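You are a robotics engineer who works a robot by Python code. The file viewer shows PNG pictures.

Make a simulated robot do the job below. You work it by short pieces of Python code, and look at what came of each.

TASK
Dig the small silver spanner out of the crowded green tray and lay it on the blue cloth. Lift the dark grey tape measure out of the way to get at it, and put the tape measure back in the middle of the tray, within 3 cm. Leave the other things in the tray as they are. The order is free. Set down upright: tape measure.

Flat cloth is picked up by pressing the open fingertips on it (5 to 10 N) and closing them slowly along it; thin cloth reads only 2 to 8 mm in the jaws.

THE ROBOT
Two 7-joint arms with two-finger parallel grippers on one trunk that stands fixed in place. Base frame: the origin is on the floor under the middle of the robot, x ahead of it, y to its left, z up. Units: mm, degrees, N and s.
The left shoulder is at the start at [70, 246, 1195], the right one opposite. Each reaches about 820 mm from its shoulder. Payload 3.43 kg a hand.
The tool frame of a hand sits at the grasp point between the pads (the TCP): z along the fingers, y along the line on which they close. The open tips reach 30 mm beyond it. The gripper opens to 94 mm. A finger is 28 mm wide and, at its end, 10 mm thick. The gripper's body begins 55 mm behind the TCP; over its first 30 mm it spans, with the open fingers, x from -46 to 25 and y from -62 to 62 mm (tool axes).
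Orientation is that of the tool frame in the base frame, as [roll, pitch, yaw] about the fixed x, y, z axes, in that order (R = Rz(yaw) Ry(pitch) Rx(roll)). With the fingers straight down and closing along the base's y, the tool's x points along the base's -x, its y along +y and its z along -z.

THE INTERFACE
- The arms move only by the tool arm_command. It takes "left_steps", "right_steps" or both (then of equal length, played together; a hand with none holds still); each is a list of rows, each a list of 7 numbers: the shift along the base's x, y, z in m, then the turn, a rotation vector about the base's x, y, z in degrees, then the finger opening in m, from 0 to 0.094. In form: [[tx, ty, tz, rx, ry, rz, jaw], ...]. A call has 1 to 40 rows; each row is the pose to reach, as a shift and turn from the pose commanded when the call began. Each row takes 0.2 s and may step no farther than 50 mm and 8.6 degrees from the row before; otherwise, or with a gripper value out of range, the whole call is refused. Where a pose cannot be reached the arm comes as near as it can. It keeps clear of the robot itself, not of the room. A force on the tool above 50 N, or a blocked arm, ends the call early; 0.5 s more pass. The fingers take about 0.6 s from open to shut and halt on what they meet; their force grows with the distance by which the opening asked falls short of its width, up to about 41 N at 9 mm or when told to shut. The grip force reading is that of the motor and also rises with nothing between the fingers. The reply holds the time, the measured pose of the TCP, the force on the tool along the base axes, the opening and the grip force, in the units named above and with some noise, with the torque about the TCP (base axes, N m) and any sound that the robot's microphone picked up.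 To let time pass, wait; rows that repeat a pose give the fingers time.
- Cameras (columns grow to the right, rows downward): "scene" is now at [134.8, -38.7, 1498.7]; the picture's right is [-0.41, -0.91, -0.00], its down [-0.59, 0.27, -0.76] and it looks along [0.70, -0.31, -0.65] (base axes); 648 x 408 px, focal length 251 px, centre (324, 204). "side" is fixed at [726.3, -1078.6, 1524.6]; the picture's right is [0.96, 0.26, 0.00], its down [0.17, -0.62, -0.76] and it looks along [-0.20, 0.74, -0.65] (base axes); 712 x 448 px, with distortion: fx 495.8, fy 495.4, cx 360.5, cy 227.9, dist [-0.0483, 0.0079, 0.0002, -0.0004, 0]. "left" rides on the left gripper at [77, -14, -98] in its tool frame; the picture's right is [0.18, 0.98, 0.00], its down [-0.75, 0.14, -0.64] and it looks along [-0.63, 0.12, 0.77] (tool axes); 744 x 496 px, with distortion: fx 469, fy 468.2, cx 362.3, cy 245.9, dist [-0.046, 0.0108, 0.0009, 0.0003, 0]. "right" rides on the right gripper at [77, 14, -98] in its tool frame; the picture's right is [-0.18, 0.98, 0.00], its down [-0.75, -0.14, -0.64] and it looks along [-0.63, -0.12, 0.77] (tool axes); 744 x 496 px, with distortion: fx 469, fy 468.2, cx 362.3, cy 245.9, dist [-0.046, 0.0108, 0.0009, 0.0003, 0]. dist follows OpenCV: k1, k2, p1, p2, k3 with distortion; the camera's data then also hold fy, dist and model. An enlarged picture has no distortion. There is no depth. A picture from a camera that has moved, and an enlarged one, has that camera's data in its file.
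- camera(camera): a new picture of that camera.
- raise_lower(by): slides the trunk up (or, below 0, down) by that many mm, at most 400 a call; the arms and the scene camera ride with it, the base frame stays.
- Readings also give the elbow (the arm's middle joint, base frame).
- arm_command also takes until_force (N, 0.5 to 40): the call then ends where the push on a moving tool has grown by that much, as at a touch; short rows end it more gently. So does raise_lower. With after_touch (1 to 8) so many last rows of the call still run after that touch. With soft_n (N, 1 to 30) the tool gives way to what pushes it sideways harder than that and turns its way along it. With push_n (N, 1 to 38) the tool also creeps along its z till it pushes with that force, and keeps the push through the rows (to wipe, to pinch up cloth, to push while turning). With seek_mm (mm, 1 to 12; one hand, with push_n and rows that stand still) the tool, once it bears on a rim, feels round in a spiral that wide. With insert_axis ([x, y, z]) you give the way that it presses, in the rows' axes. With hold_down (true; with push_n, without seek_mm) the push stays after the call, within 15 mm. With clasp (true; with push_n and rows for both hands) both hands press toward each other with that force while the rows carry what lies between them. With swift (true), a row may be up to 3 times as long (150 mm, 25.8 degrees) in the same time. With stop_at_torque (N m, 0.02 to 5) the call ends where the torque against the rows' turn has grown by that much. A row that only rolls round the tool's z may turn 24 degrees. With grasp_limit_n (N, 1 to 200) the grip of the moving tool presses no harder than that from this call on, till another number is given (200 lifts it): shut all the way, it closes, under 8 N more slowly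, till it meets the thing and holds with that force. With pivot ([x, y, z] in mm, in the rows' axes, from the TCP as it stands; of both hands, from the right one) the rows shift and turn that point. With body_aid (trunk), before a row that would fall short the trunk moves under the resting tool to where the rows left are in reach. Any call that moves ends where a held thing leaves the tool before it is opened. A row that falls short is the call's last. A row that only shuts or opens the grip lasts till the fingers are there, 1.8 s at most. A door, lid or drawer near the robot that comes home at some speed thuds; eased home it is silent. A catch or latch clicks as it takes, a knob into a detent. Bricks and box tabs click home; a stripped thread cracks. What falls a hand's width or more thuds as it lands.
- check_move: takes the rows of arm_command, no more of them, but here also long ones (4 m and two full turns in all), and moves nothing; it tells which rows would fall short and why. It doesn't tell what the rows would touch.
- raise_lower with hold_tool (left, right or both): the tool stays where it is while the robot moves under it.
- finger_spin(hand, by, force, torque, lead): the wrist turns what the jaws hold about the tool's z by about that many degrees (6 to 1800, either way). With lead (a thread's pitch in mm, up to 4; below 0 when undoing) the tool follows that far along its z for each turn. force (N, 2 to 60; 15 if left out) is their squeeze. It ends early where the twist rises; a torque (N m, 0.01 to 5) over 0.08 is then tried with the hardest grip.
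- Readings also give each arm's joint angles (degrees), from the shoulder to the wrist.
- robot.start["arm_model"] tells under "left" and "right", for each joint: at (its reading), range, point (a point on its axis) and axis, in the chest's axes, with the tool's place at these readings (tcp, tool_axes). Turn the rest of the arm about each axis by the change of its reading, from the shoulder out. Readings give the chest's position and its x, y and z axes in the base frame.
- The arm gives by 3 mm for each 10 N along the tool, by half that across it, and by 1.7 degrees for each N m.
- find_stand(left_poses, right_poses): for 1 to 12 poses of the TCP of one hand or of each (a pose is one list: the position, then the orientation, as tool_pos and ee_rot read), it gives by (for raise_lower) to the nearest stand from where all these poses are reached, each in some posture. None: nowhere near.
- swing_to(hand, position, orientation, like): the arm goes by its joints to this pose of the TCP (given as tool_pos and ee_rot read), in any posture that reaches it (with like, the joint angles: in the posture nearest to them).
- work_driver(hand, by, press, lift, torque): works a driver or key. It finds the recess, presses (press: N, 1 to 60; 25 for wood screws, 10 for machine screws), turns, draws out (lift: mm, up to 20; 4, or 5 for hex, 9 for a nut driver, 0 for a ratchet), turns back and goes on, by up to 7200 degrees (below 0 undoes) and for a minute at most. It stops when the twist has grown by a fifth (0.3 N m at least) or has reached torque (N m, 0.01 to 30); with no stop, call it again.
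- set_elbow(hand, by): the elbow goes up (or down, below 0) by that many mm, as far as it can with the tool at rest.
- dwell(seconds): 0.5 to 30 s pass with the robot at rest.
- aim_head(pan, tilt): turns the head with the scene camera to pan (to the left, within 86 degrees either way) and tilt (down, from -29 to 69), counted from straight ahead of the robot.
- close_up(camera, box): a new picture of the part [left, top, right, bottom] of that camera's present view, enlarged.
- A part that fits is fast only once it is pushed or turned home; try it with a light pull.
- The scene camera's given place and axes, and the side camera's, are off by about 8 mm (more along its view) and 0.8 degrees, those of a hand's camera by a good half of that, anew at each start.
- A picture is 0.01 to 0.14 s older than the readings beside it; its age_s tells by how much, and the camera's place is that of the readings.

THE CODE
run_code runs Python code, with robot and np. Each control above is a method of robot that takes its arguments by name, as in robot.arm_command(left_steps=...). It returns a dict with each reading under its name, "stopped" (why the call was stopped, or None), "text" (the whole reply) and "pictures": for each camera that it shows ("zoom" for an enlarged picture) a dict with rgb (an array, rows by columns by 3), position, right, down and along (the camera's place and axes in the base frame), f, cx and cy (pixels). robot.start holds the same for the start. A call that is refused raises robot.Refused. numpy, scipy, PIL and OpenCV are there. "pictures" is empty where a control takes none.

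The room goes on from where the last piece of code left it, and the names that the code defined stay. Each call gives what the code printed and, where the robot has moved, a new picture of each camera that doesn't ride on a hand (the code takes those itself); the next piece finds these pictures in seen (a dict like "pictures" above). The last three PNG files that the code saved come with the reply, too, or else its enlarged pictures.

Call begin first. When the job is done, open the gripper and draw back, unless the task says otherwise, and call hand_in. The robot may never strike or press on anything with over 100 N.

Request:
begin()

```text
The code runs in /workdir/runs/start0.
t: 0.0
left_tool_pos: [465.2, -72.0, 1164.4]
left_ee_rot: [179.9, 0.0, 179.9]
left_force: [0.4, -1.3, -0.7]
left_moment: [0.01, -0.01, 0.03]
left_width: 94.3
left_gripper_force: 0.2
left_joint angles: [148.7, -13.2, 42.4, 74.8, 13.3, -87.7, 71.9]
left_elbow: [234.2, 159.7, 1421.6]
right_tool_pos: [394.2, -436.0, 1153.5]
right_ee_rot: [180.0, 0.0, -180.0]
right_force: [-0.3, 0.3, 0.9]
right_moment: [0.0, 0.02, -0.02]
right_width: 94.1
right_gripper_force: 0.1
right_joint angles: [157.9, 88.5, 46.3, 111.3, 41.9, 146.1, 145.5]
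right_elbow: [101.6, -535.8, 1214.7]
trunk travel left (down, up): [-775.0, 65.0]
chest position: [-0.5, 0.6, 1195.6]
chest axes: [[1.0, 0.0, -0.0001], [0.0, 1.0, 0.0002], [0.0001, -0.0002, 1.0]]
head pan, tilt: [-24.3, 40.2]
at 0 s; pictures: scene, side
```

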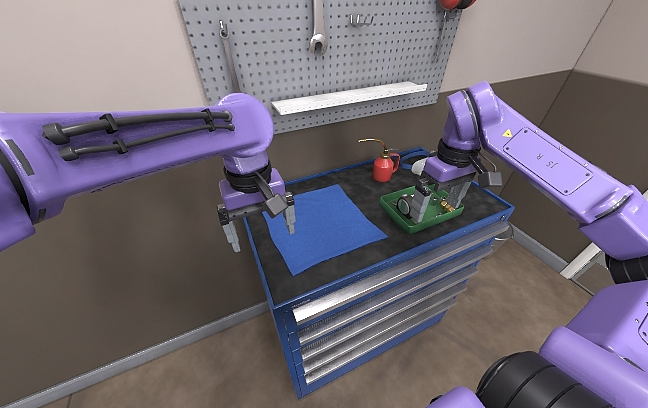

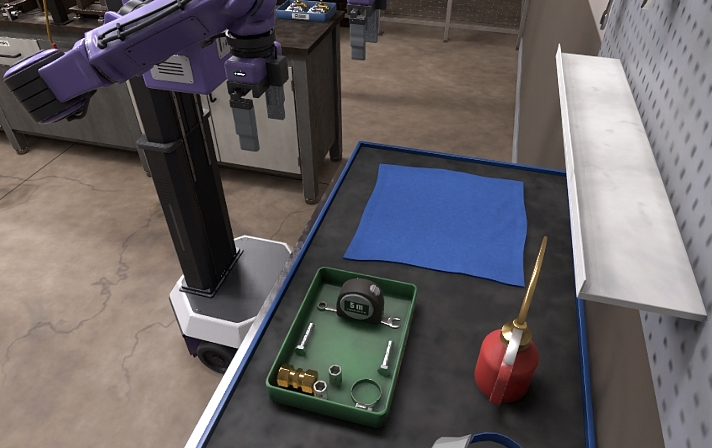

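```python
import json
from PIL import Image
print(robot.start.keys())
for k,v in robot.start['pictures'].items():
    print(k,{a:b for a,b in v.items() if a!='rgb'})
r=robot.close_up(camera='side',box=[250,250,450,440])
Image.fromarray(r['pictures']['zoom']['rgb']).save('z1.png')
print({a:b for a,b in r['pictures']['zoom'].items() if a!='rgb'})
r=robot.close_up(camera='scene',box=[360,160,490,250])
Image.fromarray(r['pictures']['zoom']['rgb']).save('z2.png')
r=robot.camera(camera='right')
Image.fromarray(r['pictures']['right']['rgb']).save('z3.png')
print({a:b for a,b in r['pictures']['right'].items() if a!='rgb'})
print(robot.start['arm_model'])
```

```text
dict_keys(['stopped', 'text', 't', 'left_tool_pos', 'left_ee_rot', 'left_force', 'left_moment', 'left_width', 'left_gripper_force', 'left_joint angles', 'left_elbow', 'right_tool_pos', 'right_ee_rot', 'right_force', 'right_moment', 'right_width', 'right_gripper_force', 'right_joint angles', 'right_elbow', 'trunk travel left (down, up)', 'chest position', 'chest axes', 'head pan, tilt', 'pictures', 'arm_model'])
scene {'position': array([ 134.8,  -38.7, 1498.7]), 'right': array([-4.121e-01, -9.111e-01, -2.000e-04]), 'down': array([-0.5886,  0.2664, -0.7633]), 'along': array([ 0.6955, -0.3145, -0.6461]), 'f': 250.8, 'cx': 324.0, 'cy': 204.0, 'age_s': 0.126}
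right {'position': array([ 316.4, -420.7, 1250.5]), 'right': array([1.832e-01, 9.830e-01, 8.000e-04]), 'down': array([ 0.7534, -0.141 ,  0.6423]), 'along': array([ 0.6316, -0.1171, -0.7665]), 'f': 469.0, 'cx': 362.3, 'cy': 245.9, 'fy': 468.2, 'dist': array([-0.046 ,  0.0108,  0.0009,  0.0003,  0.    ]), 'model': 'radial', 'age_s': 0.118}
left {'position': array([ 388.1,  -89.1, 1262.4]), 'right': array([-1.826e-01,  9.831e-01,  6.000e-04]), 'down': array([0.7535, 0.1396, 0.6425]), 'along': array([ 0.6315,  0.1179, -0.7663]), 'f': 469.0, 'cx': 362.3, 'cy': 245.9, 'fy': 468.2, 'dist': array([-0.046 ,  0.0108,  0.0009,  0.0003,  0.    ]), 'model': 'radial', 'age_s': 0.125}
side {'position': array([  726.3, -1078.6,  1524.6]), 'right': array([0.965 , 0.2621, 0.    ]), 'down': array([ 0.1691, -0.6225, -0.7641]), 'along': array([-0.2003,  0.7374, -0.6451]), 'f': 495.8, 'cx': 360.5, 'cy': 227.9, 'fy': 495.4, 'dist': array([-0.0483,  0.0079,  0.0002, -0.0004,  0.    ]), 'model': 'radial', 'age_s': 0.105}
{'position': array([  726.3, -1078.6,  1524.6]), 'right': array([0.965 , 0.2621, 0.    ]), 'down': array([ 0.1691, -0.6225, -0.7641]), 'along': array([-0.2003,  0.7374, -0.6451]), 'f': 1157.0, 'cx': 380.6, 'cy': -51.7, 'age_s': 0.105}
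{'position': array([ 316.4, -420.7, 1250.5]), 'right': array([1.832e-01, 9.830e-01, 8.000e-04]), 'down': array([ 0.7534, -0.141 ,  0.6423]), 'along': array([ 0.6316, -0.1171, -0.7665]), 'f': 469.0, 'cx': 362.3, 'cy': 245.9, 'fy': 468.2, 'dist': array([-0.046 ,  0.0108,  0.0009,  0.0003,  0.    ]), 'model': 'radial', 'age_s': 0.118}
{'left': {'at': [148.71, -13.25, 42.44, 74.84, 13.28, -87.72, 71.95], 'range': [[-66.0, 170.0], [-23.0, 147.0], [-147.0, 147.0], [2.0, 144.0], [-164.0, 164.0], [-164.0, 164.0], [-172.0, 172.0]], 'point': [[69.9, 177.4, 0.0], [69.9, 246.6, 0.0], [113.8, 226.7, 72.3], [232.5, 160.8, 225.6], [313.7, 85.1, 223.5], [464.6, -72.8, 159.9], [464.7, -72.8, 104.9]], 'axis': [[0.0, -1.0, 0.0002], [-0.8546, 0.0001, 0.5192], [-0.5054, 0.2289, -0.832], [0.6645, 0.7183, -0.206], [-0.6635, 0.6939, 0.2797], [-0.8234, -0.2681, 0.5001], [-0.0002, 0.0003, 1.0]], 'slides': [False, False, False, False, False, False, False], 'tcp': [464.7, -72.8, -30.1], 'tool_axes': [[-1.0, 0.0002, -0.0002], [0.0002, 1.0, -0.0003], [0.0002, -0.0003, -1.0]]}, 'right': {'at': [157.91, 88.53, 46.26, 111.26, 41.93, 146.14, 145.48], 'range': [[-66.0, 170.0], [-23.0, 147.0], [-147.0, 147.0], [2.0, 144.0], [-164.0, 164.0], [-164.0, 164.0], [-172.0, 172.0]], 'point': [[69.9, -176.8, 0.1], [69.9, -246.0, 0.1], [70.7, -332.8, 2.2], [99.7, -534.9, 19.2], [200.4, -521.7, 64.2], [393.0, -435.3, 149.0], [393.0, -435.3, 94.0]], 'axis': [[0.0, -1.0, 0.0002], [0.9266, -0.0001, -0.376], [0.0096, -0.9997, 0.024], [-0.4096, 0.0179, 0.9121], [0.8466, 0.3798, 0.3728], [0.4908, 0.7136, -0.4999], [0.0002, 0.0002, -1.0]], 'slides': [False, False, False, False, False, False, False], 'tcp': [393.0, -435.2, -41.0], 'tool_axes': [[-1.0, -0.0002, -0.0002], [-0.0002, 1.0, 0.0002], [0.0002, 0.0002, -1.0]]}}
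at 0 s; pictures: z1.png, z2.png, z3.png
```

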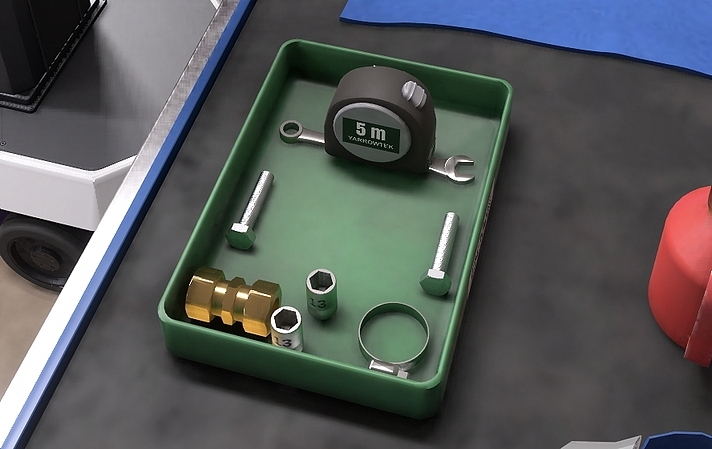

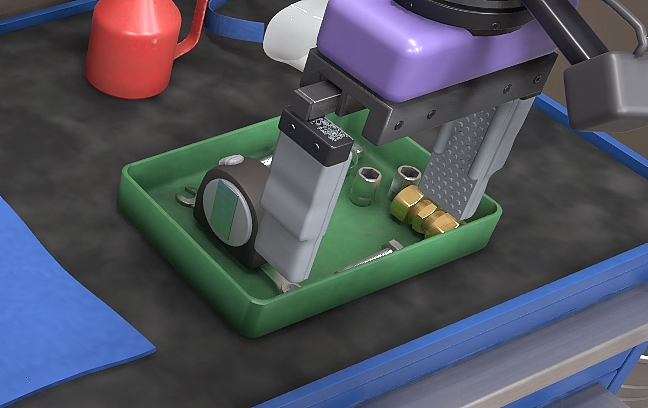

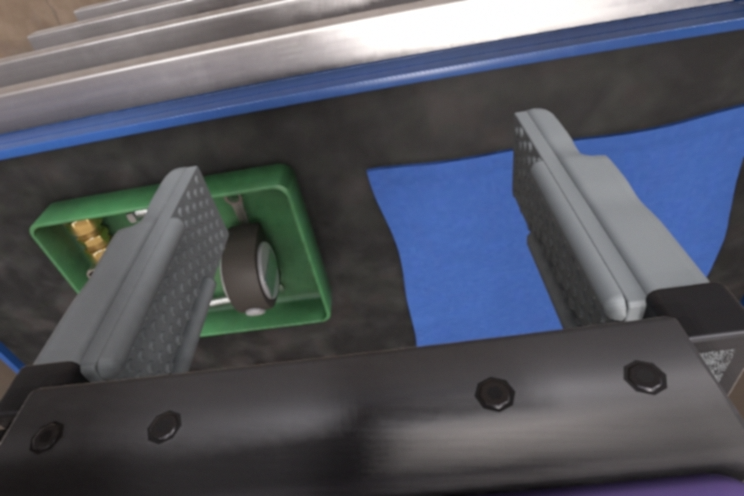

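```python
import cv2
from scipy.spatial.transform import Rotation as Rot
def ray(c,u,v):
    fx=c['f']; fy=c.get('fy',fx)
    if 'dist' in c and c['dist'] is not None:
        K=np.array([[fx,0,c['cx']],[0,fy,c['cy']],[0,0,1.]])
        p=cv2.undistortPoints(np.array([[[u,v]]],float),K,np.array(c['dist'],float))[0,0]
    else: p=((u-c['cx'])/fx,(v-c['cy'])/fy)
    d=p[0]*np.array(c['right'])+p[1]*np.array(c['down'])+np.array(c['along'])
    return np.array(c['position'],float),d/np.linalg.norm(d)
def onz(c,u,v,z):
    o,d=ray(c,u,v); return o+d*(z-o[2])/d[2]
def tri(obs):
    A=np.zeros((3,3));b=np.zeros(3);rs=[]
    for c,u,v in obs:
        o,d=ray(c,u,v);M=np.eye(3)-np.outer(d,d);A+=M;b+=M@o;rs.append((o,M))
    p=np.linalg.solve(A,b)
    return p.round(1),[round(float(np.linalg.norm(M@(p-o))),1) for o,M in rs]
def proj(c,p):
    d=np.array(p,float)-np.array(c['position'])
    x=d@c['right']/(d@c['along']);y=d@c['down']/(d@c['along'])
    if 'dist' in c and c['dist'] is not None:
        k1,k2,p1,p2,k3=c['dist'];r2=x*x+y*y;s=1+k1*r2+k2*r2*r2+k3*r2**3
        x,y=x*s+2*p1*x*y+p2*(r2+2*x*x),y*s+p1*(r2+2*y*y)+2*p2*x*y
    return np.array([c['f']*x+c['cx'],c.get('fy',c['f'])*y+c['cy']])
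def save(c,n): Image.fromarray(c['rgb']).save(n)
P0=robot.start['pictures']
S=P0['side'];C=P0['scene'];R0=r['pictures']['right']
zs=robot.close_up(camera='side',box=[250,250,450,440])['pictures']['zoom']
zc=robot.close_up(camera='scene',box=[360,160,490,250])['pictures']['zoom']
print('cloth corner',tri([(zs,340,20),(zc,155,349),(R0,367,170)]))
print('tray rim -x+y',tri([(zs,290,41),(zc,251,303),(R0,287,166)]))
print('tray rim +x+y',tri([(zs,511,82),(zc,123,168),(R0,330,319)]))
print('tray rim -x-y',tri([(zs,160,314),(zc,501,207),(R0,31,231)]))
print('tape button',tri([(zs,413,92),(zc,232,160),(R0,255,312)]))
```

```text
cloth corner (array([ 530.6, -451.9,  899.7]), [7.4, 15.1, 7.9])
tray rim -x+y (array([ 508.8, -512.5,  929.8]), [5.2, 21.8, 17.1])
tray rim +x+y (array([ 674.9, -515.9,  935.2]), [7.3, 14.7, 7.8])
tray rim -x-y (array([ 514.8, -749. ,  937.5]), [8.8, 17.0, 8.8])
tape button (array([ 618.4, -571. ,  966.5]), [7.9, 15.5, 7.9])
at 0 s; pictures: 005_zoom.png, 006_zoom.png
```

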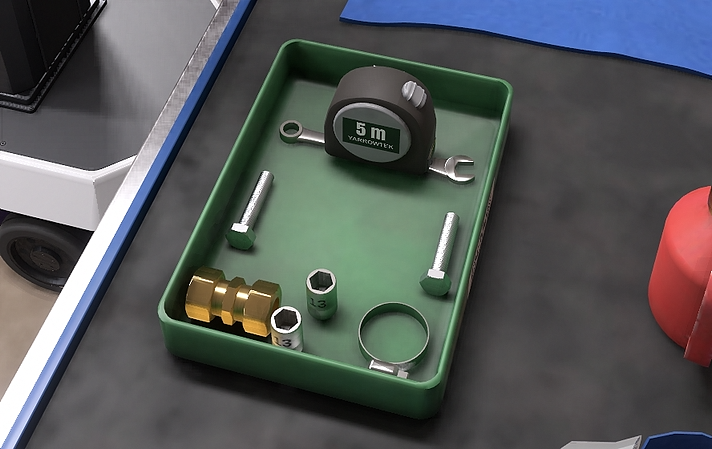

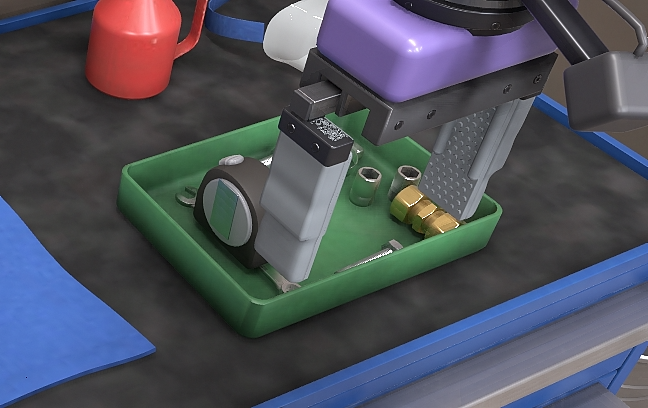

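```python
print('shelf corner', tri([(S,560,47),(C,276,110)]), tri([(S,578,295),(C,427,87)]))
print('oil tip',tri([(S,545,238),(C,359,141)]))
ST={'last':robot.start}
def upd(r):
    ST['last']=r; return r
def pose(h):
    r=ST['last']; return np.array(r[h+'_tool_pos'],float),Rot.from_euler('xyz',r[h+'_ee_rot'],degrees=True)
def down(yaw=0,tilt=None):
    R=Rot.from_euler('z',yaw,degrees=True)*Rot.from_euler('xyz',[180,0,180],degrees=True)
    return R
JAW={'left':0.094,'right':0.094}
def brief(r,h):
    print(h,'t',r['t'],'pos',r[h+'_tool_pos'],'rot',r[h+'_ee_rot'],'F',r[h+'_force'],'M',r[h+'_moment'],'w',r[h+'_width'],'g',r[h+'_gripper_force'],'stop',r['stopped'])
def rows_to(h,p=None,R=None,jaw=None,step=25,astep=6,hold=1,d=None):
    p0,R0_=pose(h)
    if d is None: d=np.zeros(3) if p is None else np.array(p,float)-p0
    d=np.array(d,float)
    rv=np.zeros(3) if R is None else (R*R0_.inv()).as_rotvec(degrees=True)
    n=int(max(1,np.ceil(np.linalg.norm(d)/step),np.ceil(np.linalg.norm(rv)/astep)))
    j=JAW[h] if jaw is None else jaw
    rows=[[*(d*k/n/1000),*(rv*k/n),j] for k in range(1,n+1)]
    rows+= [rows[-1]]*hold
    return [[float(x) for x in a] for a in rows],j
def mv(h,p=None,R=None,jaw=None,step=25,astep=6,hold=1,d=None,**kw):
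    rows,j=rows_to(h,p,R,jaw,step,astep,hold,d)
    r=robot.arm_command(**{h+'_steps':rows},**kw); JAW[h]=j
    upd(r); brief(r,h); return r
def cam(n,fn=None):
    c=robot.camera(camera=n)['pictures'][n]
    if fn: save(c,fn)
    return c
def zoom(n,box,fn=None):
    c=robot.close_up(camera=n,box=box)['pictures']['zoom']
    if fn: save(c,fn)
    return c
rows,_=rows_to('right',[520,-615,1100],down(0))
print(robot.check_move(right_steps=rows)['text'])
r=mv('right',[520,-615,1100],down(0))
print(r['text'])
A1=cam('right','a1.png')
```

```text
shelf corner (array([ 834.6, -209.8, 1238.6]), [6.7, 6.7]) (array([ 835.7, -764.9, 1232.8]), [13.7, 13.7])
oil tip (array([ 846.5, -507.8, 1076.5]), [10.5, 10.5])
every row is in reach
right t 2.8 pos [518.8, -615.8, 1100.6] rot [179.9, 0.0, -180.0] F [-1.2, 0.1, 0.5] M [-0.03, -0.04, 0.01] w 94.1 g 0.1 stop None
t: 2.8
left_tool_pos: [464.9, -72.2, 1164.5]
left_ee_rot: [179.9, 0.0, 179.9]
left_force: [-0.3, -0.6, 0.4]
left_moment: [0.02, 0.02, -0.02]
left_width: 94.3
left_gripper_force: 0.0
left_joint angles: [148.7, -13.3, 42.4, 74.7, 13.4, -87.9, 72.0]
left_elbow: [234.2, 161.5, 1419.6]
right_tool_pos: [518.8, -615.8, 1100.6]
right_ee_rot: [179.9, 0.0, -180.0]
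right_force: [-1.2, 0.1, 0.5]
right_moment: [-0.03, -0.04, 0.01]
right_width: 94.1
right_gripper_force: 0.1
right_joint angles: [124.6, 62.6, 49.6, 51.1, 70.1, 113.5, 126.1]
right_elbow: [207.1, -494.7, 1267.8]
right joints allow a turn about the tool's z of: [40.0, -300.0]
trunk travel left (down, up): [-775.0, 65.0]
chest position: [-0.0, 0.1, 1194.6]
chest axes: [[1.0, 0.0, 0.0003], [0.0, 1.0, 0.0002], [-0.0003, -0.0002, 1.0]]
head pan, tilt: [-24.3, 40.2]
at 3 s; pictures: scene, side, a1.png
```

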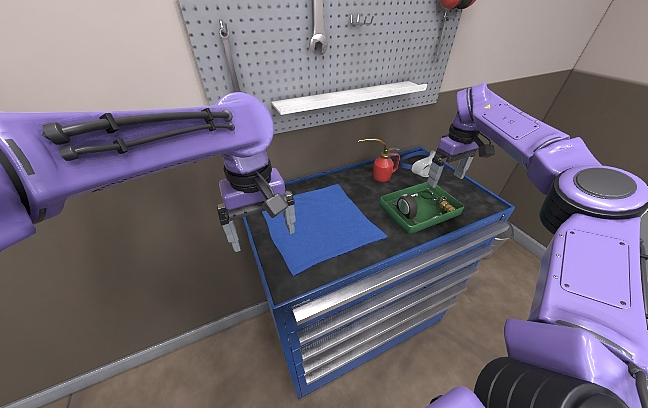

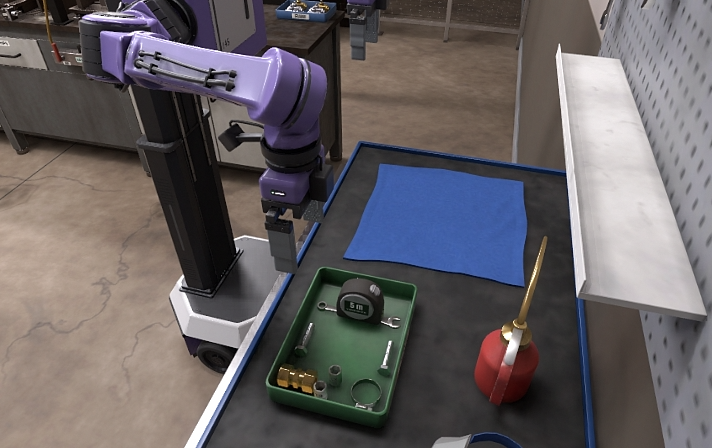

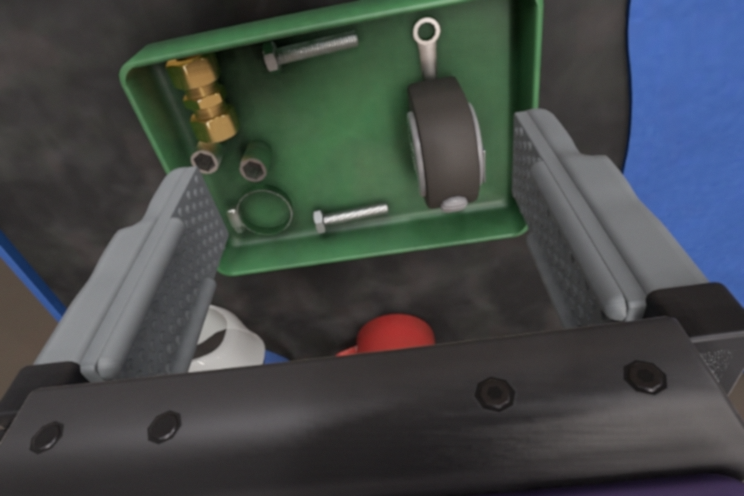

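```python
r=mv('right',[470,-570,1070],down(0),hold=2)
A2=cam('right','a2.png')
r=mv('right',[550,-570,1100],Rot.from_euler('y',22,degrees=True)*down(0),hold=2)
A3=cam('right','a3.png')
```

```text
right t 4.0 pos [471.2, -570.0, 1068.7] rot [180.0, 0.0, -180.0] F [0.7, -0.4, 1.3] M [-0.05, -0.01, -0.03] w 94.1 g 0.1 stop None
right t 5.6 pos [539.3, -570.3, 1097.1] rot [180.0, -19.0, 180.0] F [-0.4, 0.5, -0.3] M [-0.01, -0.02, 0.0] w 94.1 g 0.1 stop None
at 6 s; pictures: scene, side, a2.png, a3.png
```

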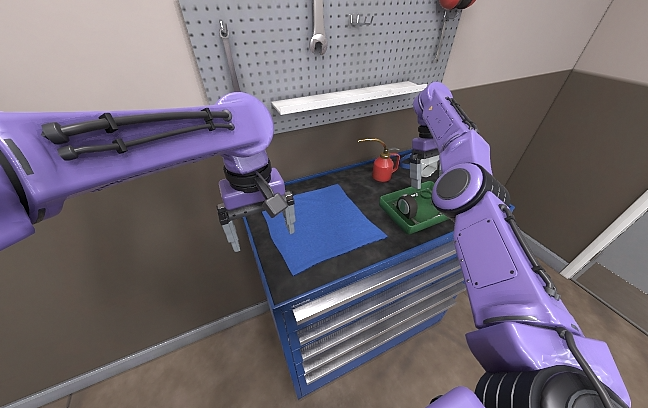

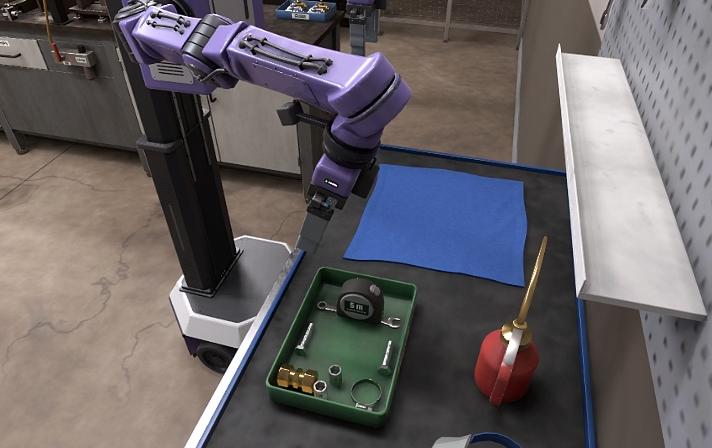

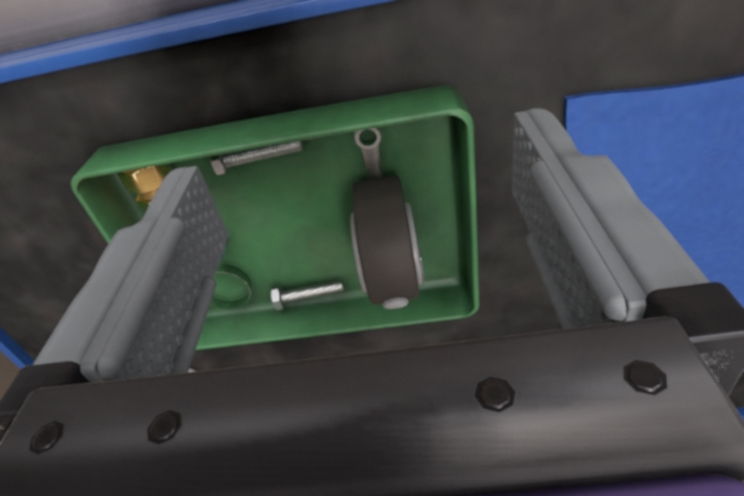

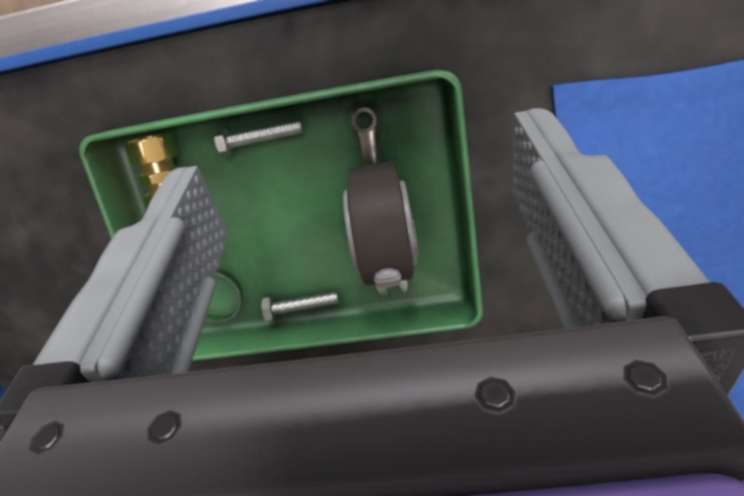

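```python
print(r['text'])
print('ring',tri([(A1,426,30),(A2,368,137),(A3,363,119)]))
print('button',tri([(A1,454,203),(A2,395,302),(A3,387,277)]))
print('bolt1 tip',tri([(A1,357,40),(A2,301,146),(A3,301,128)]))
print('bolt2 tip',tri([(A1,388,209),(A2,343,288),(A3,338,298)]))
print('cloth corner',tri([(R0,367,170),(A2,566,97),(A3,552,85)]))
print('rim -x-y',tri([(A1,123,71),(A2,74,183),(A3,83,144)]))
print('rim +x+y',tri([(A1,526,232),(A2,476,314),(A3,479,323)]))
print('rim -x+y',tri([(A2,467,112),(A3,453,75)]))
for c,u,v in [(A1,222,272)]: print(onz(c,u,v,930))
Z1=zoom('right',[300,60,500,340],'z1.png')
Z2=zoom('side',[305,265,415,345],'z2.png')
Z3=zoom('scene',[385,185,435,230],'z3.png')
```

```text
t: 5.6
left_tool_pos: [464.8, -72.3, 1164.5]
left_ee_rot: [179.9, 0.0, 179.9]
left_force: [-0.6, 0.7, -0.3]
left_moment: [0.01, 0.02, -0.01]
left_width: 94.3
left_gripper_force: 0.1
left_joint angles: [148.8, -13.2, 42.4, 74.8, 13.4, -87.9, 72.0]
left_elbow: [232.4, 159.8, 1419.7]
right_tool_pos: [539.3, -570.3, 1097.1]
right_ee_rot: [180.0, -19.0, 180.0]
right_force: [-0.4, 0.5, -0.3]
right_moment: [-0.01, -0.02, 0.0]
right_width: 94.1
right_gripper_force: 0.1
right_joint angles: [105.2, 34.2, 29.3, 11.6, 78.1, 142.1, 94.5]
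right_elbow: [319.0, -398.2, 1234.1]
right hand out of reach, approached as far as the arm can: row 4 (row 4: the arm is stretched; short by 11.0 mm and 3.0 degrees)
right joints allow a turn about the tool's z of: [80.0, -270.0]
trunk travel left (down, up): [-775.0, 65.0]
chest position: [0.4, -0.9, 1194.7]
chest axes: [[1.0, 0.0, 0.0002], [0.0, 1.0, 0.0006], [-0.0002, -0.0006, 1.0]]
head pan, tilt: [-24.3, 40.2]
ring (array([ 527. , -576.3,  898.2]), [0.6, 1.6, 1.8])
button (array([ 614.7, -574.3,  958.2]), [0.4, 0.8, 1.2])
bolt1 tip (array([ 525.7, -618.9,  897. ]), [0.8, 1.0, 1.4])
bolt2 tip (array([ 654.4, -618.9,  898.1]), [0.3, 0.8, 1.0])
cloth corner (array([ 525.5, -454.5,  894.2]), [0.7, 1.9, 1.3])
rim -x-y (array([ 508.2, -753.8,  927.2]), [0.8, 0.9, 1.0])
rim +x+y (array([ 675.1, -518.9,  924.6]), [0.1, 1.3, 1.3])
rim -x+y (array([ 508.7, -518.8,  925.6]), [1.7, 1.7])
[ 667.27694874 -753.69169443  930.        ]
at 6 s; pictures: z1.png, z2.png, z3.png
```

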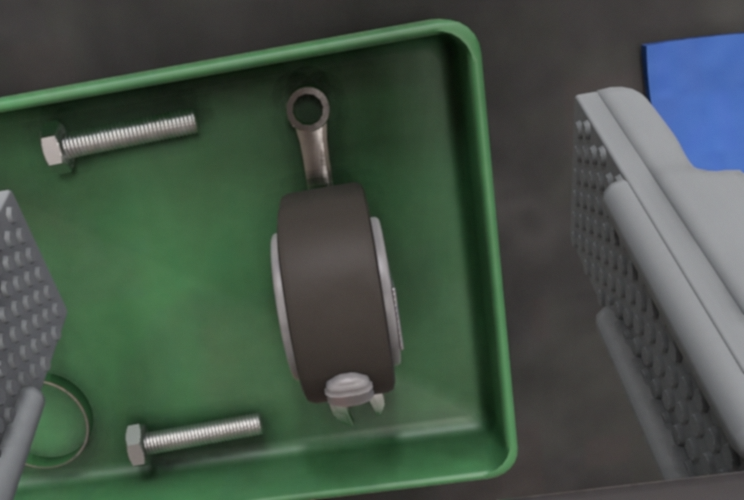

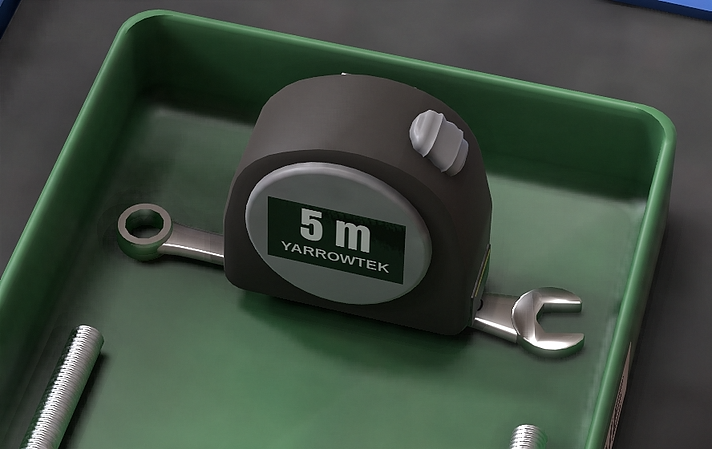

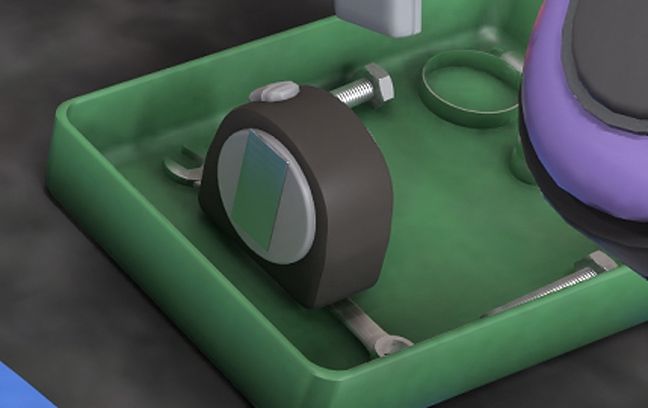

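```python
def ori(yaw=0,tilt=0):
    # tilt>0: fingers lean outward (+x before yaw)
    return Rot.from_euler('z',yaw,degrees=True)*Rot.from_euler('y',-tilt,degrees=True)*down(0)
A3r=dict(r)
print(robot.find_stand(right_poses=[[591,-636,940,*ori(0,20).as_euler('xyz',degrees=True)],[591,-575,945,*ori(0,20).as_euler('xyz',degrees=True)],[588,-575,924,*ori(0,0).as_euler('xyz',degrees=True)]])['text'])
r=mv('right',[500,-540,1080],down(0),hold=1)
rows,_=rows_to('right',[570,-490,1060],down(-80))
print(robot.check_move(right_steps=rows)['text'])
r=mv('right',[570,-490,1060],down(-80),hold=3)
print(r['text'])
A4=cam('right','a4.png')
```

```text
by: None
right t 7.1 pos [500.3, -539.4, 1079.4] rot [-179.9, -0.2, 179.9] F [-0.4, -0.1, -0.3] M [0.01, -0.01, 0.02] w 94.1 g 0.0 stop None
right hand would fall short: row 11, 12, 13, 14, 15 (row 11: joint 3, 7 at its end (1 is at the shoulder); short by 6.0 mm and 6.0 degrees; another posture of the arm reaches the last pose; with body_aid the robot looks for a place from which the rows are in reach)
right t 9.8 pos [549.2, -503.8, 1067.3] rot [-179.2, -0.5, 123.2] F [-0.6, -0.3, -0.4] M [0.02, 0.04, 0.0] w 94.1 g 0.1 stop None
t: 9.8
left_tool_pos: [465.6, -71.8, 1164.2]
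left_ee_rot: [179.9, 0.0, 179.9]
left_force: [-0.3, -0.3, 1.0]
left_moment: [-0.02, 0.0, -0.02]
left_width: 94.3
left_gripper_force: 0.0
left_joint angles: [148.7, -13.2, 42.4, 74.9, 13.2, -87.7, 72.0]
left_elbow: [231.3, 159.2, 1420.4]
right_tool_pos: [549.2, -503.8, 1067.3]
right_ee_rot: [-179.2, -0.5, 123.2]
right_force: [-0.6, -0.3, -0.4]
right_moment: [0.02, 0.04, 0.0]
right_width: 94.1
right_gripper_force: 0.1
right_joint angles: [63.7, 55.6, 144.9, 68.2, -0.6, 151.4, 173.6]
right_elbow: [241.4, -476.1, 1139.4]
right hand out of reach, approached as far as the arm can: row 11 (row 11: joint 3, 7 at its end (1 is at the shoulder); short by 6.0 mm and 6.0 degrees)
right joints allow a turn about the tool's z of: [0.0, -360.0]
trunk travel left (down, up): [-775.0, 65.0]
chest position: [0.6, 0.6, 1195.4]
chest axes: [[1.0, -0.0001, -0.0005], [0.0001, 1.0, 0.0001], [0.0005, -0.0001, 1.0]]
head pan, tilt: [-24.3, 40.2]
at 10 s; pictures: scene, side, a4.png
```

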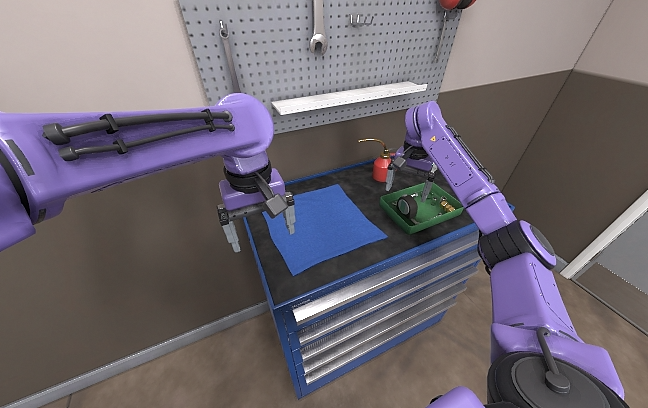

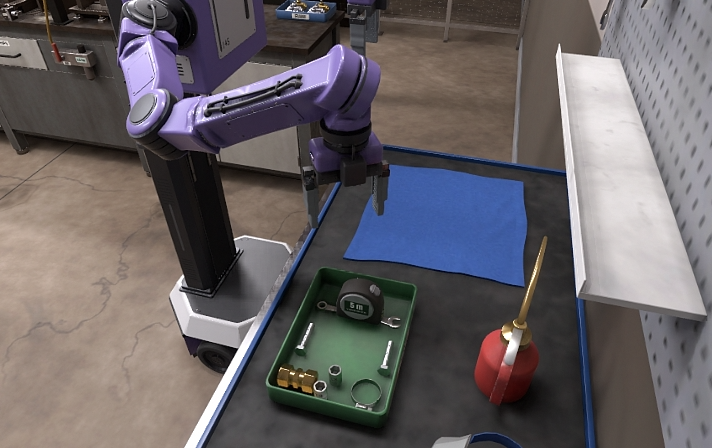

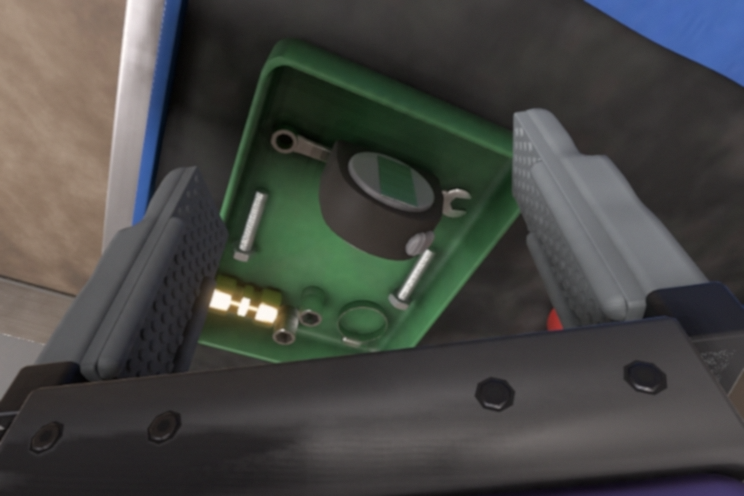

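```python
A4r=dict(r)
Z4=zoom('right',[255,110,495,270],'z4.png')
print('ring',tri([(A1,426,30),(A2,368,137),(A3,363,119),(A4,283,141)]), onz(A4,283,141,898.2))
print('button',tri([(A1,454,203),(A2,395,302),(A3,387,277),(A4,415,244)]), onz(A4,415,244,958.2))
print('b1',tri([(A1,357,40),(A2,301,146),(A3,301,128),(A4,262,192)]), onz(A4,262,192,897))
print('b2',tri([(A1,388,209),(A2,343,288),(A3,338,298),(A4,429,251)]), onz(A4,429,251,898))
print('sock1',tri([(A1,255,169),(A4,309,317)]),'sock2',tri([(A1,205,161),(A4,284,337)]))
AM=robot.start['arm_model']['right']
def fk(q,chest=np.array([0,0,1195.])):
    R=np.eye(3);t=np.zeros(3);pts=[]
    for i in range(7):
        a=np.array(AM['axis'][i]);p=np.array(AM['point'][i])
        pts.append(R@p+t+chest)
        Ri=Rot.from_rotvec(a/np.linalg.norm(a)*np.radians(q[i]-AM['at'][i])).as_matrix()
        t=t+R@(p-Ri@p);R=R@Ri
    return R@np.array(AM['tcp'])+t+chest, R@np.array(AM['tool_axes']).T, pts
p,Rm,pts=fk(r['right_joint angles']);print(p,Rot.from_matrix(Rm).as_euler('xyz',degrees=True),np.round(pts))
p,Rm,pts=fk(A3r['right_joint angles']);print(p,np.round(pts),np.linalg.norm(pts[5]-pts[1]))
for P,t in [([591,-636,940],20),([591,-636,940],25),([591,-636,940],30),([591,-630,940],35),([591,-575,945],20),([588,-575,924],0),([588,-575,924],5),([588,-575,924],10),([588,-575,924],15)]:
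    print(P,t,robot.find_stand(right_poses=[[*P,*ori(0,t).as_euler('xyz',degrees=True)]])['text'])
```

```text
ring (array([ 525.5, -576.2,  901.3]), [0.2, 1.6, 2.3, 1.6]) [ 523.9635065  -577.42891606  898.2       ]
button (array([ 610.9, -574.3,  962.6]), [0.3, 1.3, 2.0, 1.6]) [ 611.13399691 -577.41566269  958.2       ]
b1 (array([ 523.7, -618. ,  901.4]), [0.3, 1.1, 2.4, 2.2]) [ 521.61142623 -620.50031356  897.        ]
b2 (array([ 649.3, -618. ,  904.1]), [0.7, 1.2, 2.2, 2.2]) [ 649.77845413 -621.85735521  898.        ]
sock1 (array([ 585.3, -699.5,  923.9]), [1.3, 1.3]) sock2 (array([ 574.1, -731. ,  923. ]), [0.8, 0.8])
[ 549.68699432 -503.01020952 1067.0916088 ] [-179.22211869   -0.55290097  123.12579129] [[  70. -177. 1195.]
 [  70. -246. 1195.]
 [ 114. -318. 1173.]
 [ 240. -475. 1138.]
 [ 344. -502. 1168.]
 [ 553. -503. 1257.]
 [ 552. -503. 1202.]]
[ 538.91655859 -568.75375176 1098.57921682] [[  70. -177. 1195.]
 [  70. -246. 1195.]
 [ 139. -295. 1214.]
 [ 316. -397. 1235.]
 [ 400. -462. 1265.]
 [ 601. -569. 1278.]
 [ 583. -569. 1226.]] 626.8945001525873
[591, -636, 940] 20 by: None
[591, -636, 940] 25 by: -100.0
[591, -636, 940] 30 by: -100.0
[591, -630, 940] 35 by: -100.0
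[591, -575, 945] 20 by: 0.0
[588, -575, 924] 0 by: None
[588, -575, 924] 5 by: None
[588, -575, 924] 10 by: -100.0
[588, -575, 924] 15 by: -100.0
at 10 s; pictures: scene, side, z4.png
```

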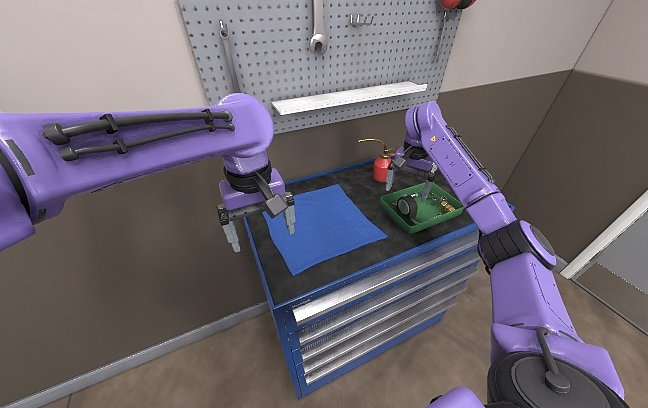

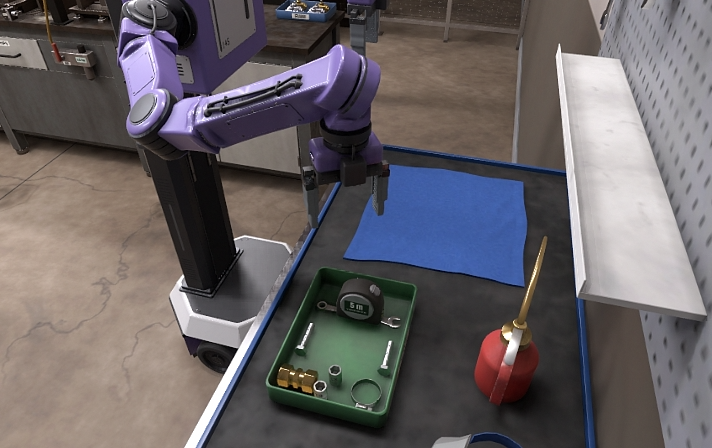

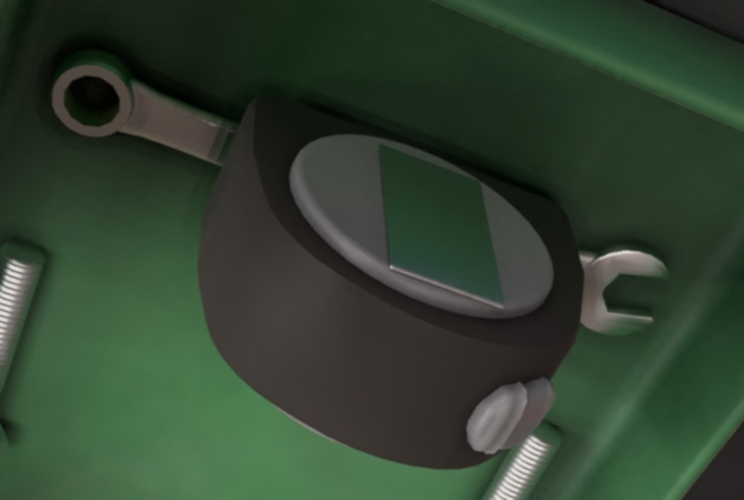

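```python
from scipy.optimize import least_squares
def corr(c,x):
    B=np.array([c['right'],c['down'],c['along']],float).T
    U,_,Vt=np.linalg.svd(B);B=U@Vt
    B2=B@Rot.from_rotvec(np.radians(x[3:6])).as_matrix()
    d=dict(c);d['position']=np.array(c['position'])+B@x[:3];d['right'],d['down'],d['along']=B2.T
    return d
H,Sd,Sc=0,1,2
OBS={
'ring':[(H,A1,426,30),(H,A2,368,137),(H,Z1,307,107),(H,Z4,92,100),(Sd,Z2,143,223)],
'cloth':[(H,R0,367,170),(H,A2,566,97),(H,Z1,642,45),(Sd,zs,340,19),(Sc,zc,155,349)],
's1':[(H,A1,255,169),(H,A4,309,317),(Sd,zs,321,279),(Sc,zc,369,173)],
's2':[(H,A1,205,161),(H,A4,284,337),(Sd,zs,286,319),(Sc,zc,409,172)],
'b1':[(H,A1,357,40),(H,A2,301,146),(H,Z1,197,124),(H,Z4,22,255),(Sd,Z2,89,337)],
'b2':[(H,A1,388,209),(H,A2,343,288),(H,Z1,260,425),(H,Z4,547,435),(Sd,Z2,527,436)],
'j+':[(H,Z4,667,274),(Sd,Z2,581,302),(H,Z1,379,412)],
'j-':[(H,Z4,652,321),(Sd,Z2,583,337),(H,Z1,352,422)],
'r--':[(H,A1,123,71),(H,A2,74,183),(H,A3,83,144),(Sd,zs,162,316),(Sc,zc,499,207)],
'r++':[(H,A1,526,232),(H,A2,476,314),(H,Z1,509,466),(Sd,Z2,662,116),(Sc,Z3,63,112)],
'r-+':[(H,A2,467,113),(H,Z1,466,32),(Sd,Z2,143,18),(Sc,Z3,322,373),(H,A4,273,62)],
'r+-':[(H,A1,224,272),(Sd,zs,434,383)],
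'btn':[(H,A1,454,203),(H,A2,395,302),(H,Z1,349,384),(H,Z4,495,420),(Sd,Z2,428,132),(Sc,Z3,280,90)],
}
names=list(OBS)
X0=np.concatenate([np.zeros(18)]+[tri([o[1:] for o in OBS[n]])[0] for n in names])
def res(X):
    out=[X[0:3]/3,X[3:6]/0.35,X[6:9]/6,X[9:12]/0.6,X[12:15]/6,X[15:18]/0.6]
    for i,n in enumerate(names):
        p=X[18+3*i:21+3*i]
        for k,c,u,v in OBS[n]:
            cc=corr(c,X[6*k:6*k+6]);dist=np.linalg.norm(p-cc['position'])
            out.append((proj(cc,p)-[u,v])*dist/c['f']/0.8)
    return np.concatenate(out)
sol=least_squares(res,X0,loss='soft_l1');X=sol.x
print(X[:18].reshape(3,6).round(2), np.sqrt(np.mean(sol.fun**2)))
PT={n:X[18+3*i:21+3*i] for i,n in enumerate(names)}
for n in names: print(n,PT[n].round(1))
hc=lambda c:corr(c,X[0:6]); sc=lambda c:corr(c,X[6:12]); cc_=lambda c:corr(c,X[12:18])
print('tray centre',np.mean([PT[k] for k in ['r--','r++','r-+','r+-']],0))
print('clip corners',tri([(hc(Z4),391,267),(cc_(Z3),287,163)]),tri([(hc(Z4),503,305),(cc_(Z3),251,130)]),tri([(hc(Z4),379,145),(cc_(Z3),268,250)]),tri([(hc(Z4),480,181),(cc_(Z3),232,219)]))
print('bottom corner -x+y',tri([(hc(Z4),256,98),(cc_(Z3),311,307)]))
print('bottom corner -x-y',tri([(sc(Z2),228,283),(cc_(Z3),377,284)]))
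# finger tips in tool frame
for u,v in [(515,114),(196,167)]:
    c=hc(A3);o,d=ray(c,u,v);p0=np.array(A3r['right_tool_pos']);Rr=Rot.from_euler('xyz',A3r['right_ee_rot'],degrees=True)
    o=Rr.inv().apply(o-p0);d=Rr.inv().apply(d);print(o+d*(30-o[2])/d[2])
```

```text
[[  0.59  -2.37   2.68   0.13   0.22   0.04]
 [ -1.39  -0.07   3.01  -0.31   0.22   0.08]
 [  8.03   5.29 -14.35  -0.71   0.22   0.77]] 0.8952454822774405
ring [ 525.3 -574.3  897.5]
cloth [ 525.  -452.1  890.1]
s1 [ 586.6 -698.6  918.6]
s2 [ 574.9 -729.6  918. ]
b1 [ 523.6 -616.5  896.3]
b2 [ 651.5 -616.9  896.3]
j+ [ 654.8 -566.9  894.1]
j- [ 657.9 -579.1  894.2]
r-- [ 507.  -750.4  925.7]
r++ [ 667.7 -518.9  926.7]
r-+ [ 508.1 -518.7  925.1]
r+- [ 668.1 -750.1  925.2]
btn [ 610.  -572.6  959.6]
tray centre [ 587.71190427 -634.54096854  925.65206396]
clip corners (array([ 581.9, -555.2,  951.6]), [0.1, 0.1]) (array([ 603.1, -555. ,  951.6]), [0.4, 0.4]) (array([ 580.3, -555.7,  908.8]), [0.3, 0.3]) (array([ 602.7, -556.6,  906.1]), [0.4, 0.4])
bottom corner -x+y (array([ 556.4, -560.5,  897.5]), [0.4, 0.4])
bottom corner -x-y (array([ 555.6, -590. ,  898.4]), [0.6, 0.6])
[15.84622675 49.00004149 30.        ]
[ 16.30317215 -45.2729537   30.        ]
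at 10 s; pictures: none, as the robot has not moved
```

```python
def chk(h,p=None,R=None,**kw):
    rows,_=rows_to(h,p,R,**kw); t=robot.check_move(**{h+'_steps':rows})['text']; print('check:',t); return 'every row' in t
Rt=ori(0,25); zt=Rt.apply([0,0,1]); print(zt)
if chk('right',[515,-560,1075],ori(0,10)):
    r=mv('right',[515,-560,1075],ori(0,10))
    r=upd(robot.raise_lower(by=-90,hold_tool='right')); print(r['text'])
    G=np.array([586.8,-575,939.])
    if chk('right',G-110*zt,Rt):
        r=mv('right',G-110*zt,Rt,jaw=0.07,hold=3); print(r['text'])
        A5=cam('right','a5.png')
```

```text
[ 4.22618262e-01  1.22464680e-16 -9.06307787e-01]
check: every row is in reach
right t 12.3 pos [517.0, -561.1, 1074.4] rot [179.9, 10.0, 180.0] F [0.0, -1.1, -0.7] M [0.0, -0.02, 0.0] w 94.1 g 0.0 stop None
t: 14.3
left_tool_pos: [464.6, -74.6, 1073.3]
left_ee_rot: [179.9, 0.0, 179.9]
left_force: [-0.5, 0.1, 0.3]
left_moment: [0.03, -0.05, 0.02]
left_width: 94.3
left_gripper_force: 0.0
left_joint angles: [148.7, -13.4, 42.4, 74.7, 13.4, -87.8, 71.9]
left_elbow: [232.5, 159.7, 1329.6]
right_tool_pos: [516.2, -561.0, 1076.0]
right_ee_rot: [179.9, 10.0, 179.9]
right_force: [-0.3, 0.1, 0.7]
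right_moment: [0.01, 0.02, -0.01]
right_width: 94.1
right_gripper_force: 0.1
right_joint angles: [88.7, 72.0, 119.8, 71.2, 29.5, 135.9, 126.0]
right_elbow: [184.4, -512.2, 1116.3]
trunk travel left (down, up): [-685.0, 155.0]
chest position: [1.9, -1.5, 1104.7]
chest axes: [[1.0, 0.0, -0.0002], [0.0, 1.0, 0.0003], [0.0002, -0.0003, 1.0]]
head pan, tilt: [-24.3, 40.2]
check: every row is in reach
right t 15.7 pos [540.2, -573.5, 1039.6] rot [-180.0, 25.1, -180.0] F [0.8, 0.4, -0.6] M [0.01, -0.03, -0.02] w 69.6 g 0.1 stop None
t: 15.7
left_tool_pos: [464.6, -74.5, 1073.3]
left_ee_rot: [179.9, 0.0, 179.9]
left_force: [-0.9, 0.5, 0.3]
left_mean force: [-0.15, 0.34, 0.22]
left_moment: [-0.03, 0.0, 0.0]
left_width: 94.3
left_gripper_force: 0.0
left_joint angles: [148.6, -13.4, 42.3, 74.9, 13.2, -87.5, 71.8]
left_elbow: [231.1, 159.2, 1332.4]
right_tool_pos: [540.2, -573.5, 1039.6]
right_ee_rot: [-180.0, 25.1, -180.0]
right_force: [0.8, 0.4, -0.6]
right_mean force: [0.74, 0.24, -0.22]
right_moment: [0.01, -0.03, -0.02]
right_width: 69.6
right_gripper_force: 0.1
right_joint angles: [72.1, 80.0, 128.3, 79.0, 52.4, 101.9, 145.2]
right_elbow: [145.1, -528.5, 1101.1]
right joints allow a turn about the tool's z of: [30.0, -320.0]
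trunk travel left (down, up): [-685.0, 155.0]
chest position: [0.2, -0.2, 1105.9]
chest axes: [[1.0, 0.0, 0.0], [0.0, 1.0, 0.0002], [0.0, -0.0002, 1.0]]
head pan, tilt: [-24.3, 40.2]
at 16 s; pictures: scene, side, a5.png
```

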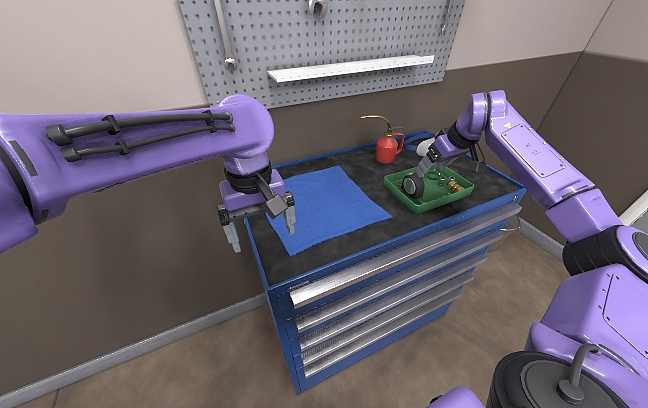

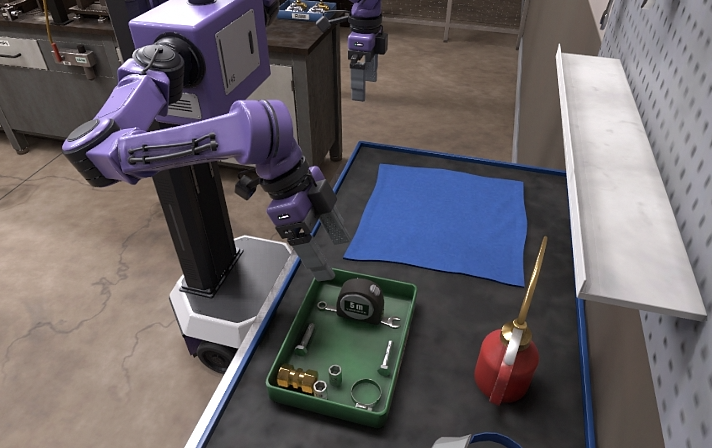

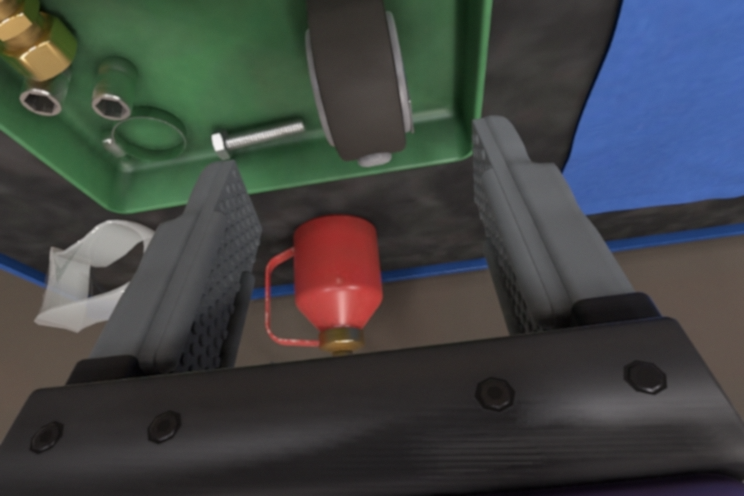

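```python
def onx(c,u,v,x):
    o,d=ray(c,u,v); return o+d*(x-o[0])/d[0]
print(onz(hc(A5),306,35,945),onz(hc(A5),392,15,945),onz(hc(A5),375,160,959.6))
r=mv('right',G-45*zt,Rt,jaw=0.06,step=12,hold=3,until_force=8)
A6=cam('right','a6.png');A6r=dict(r)
Z=zoom('side',[290,220,430,340],'z2.png')
```

```text
[ 547.68741121 -586.89929308  945.        ] [ 546.40894834 -554.77952428  945.        ] [ 611.76742887 -571.52007255  959.6       ]
right t 19.1 pos [568.3, -574.2, 977.6] rot [179.9, 25.1, -180.0] F [1.0, 0.2, 1.1] M [0.05, -0.01, -0.02] w 60.2 g 0.1 stop None
at 19 s; pictures: scene, side, a6.png, z2.png
```

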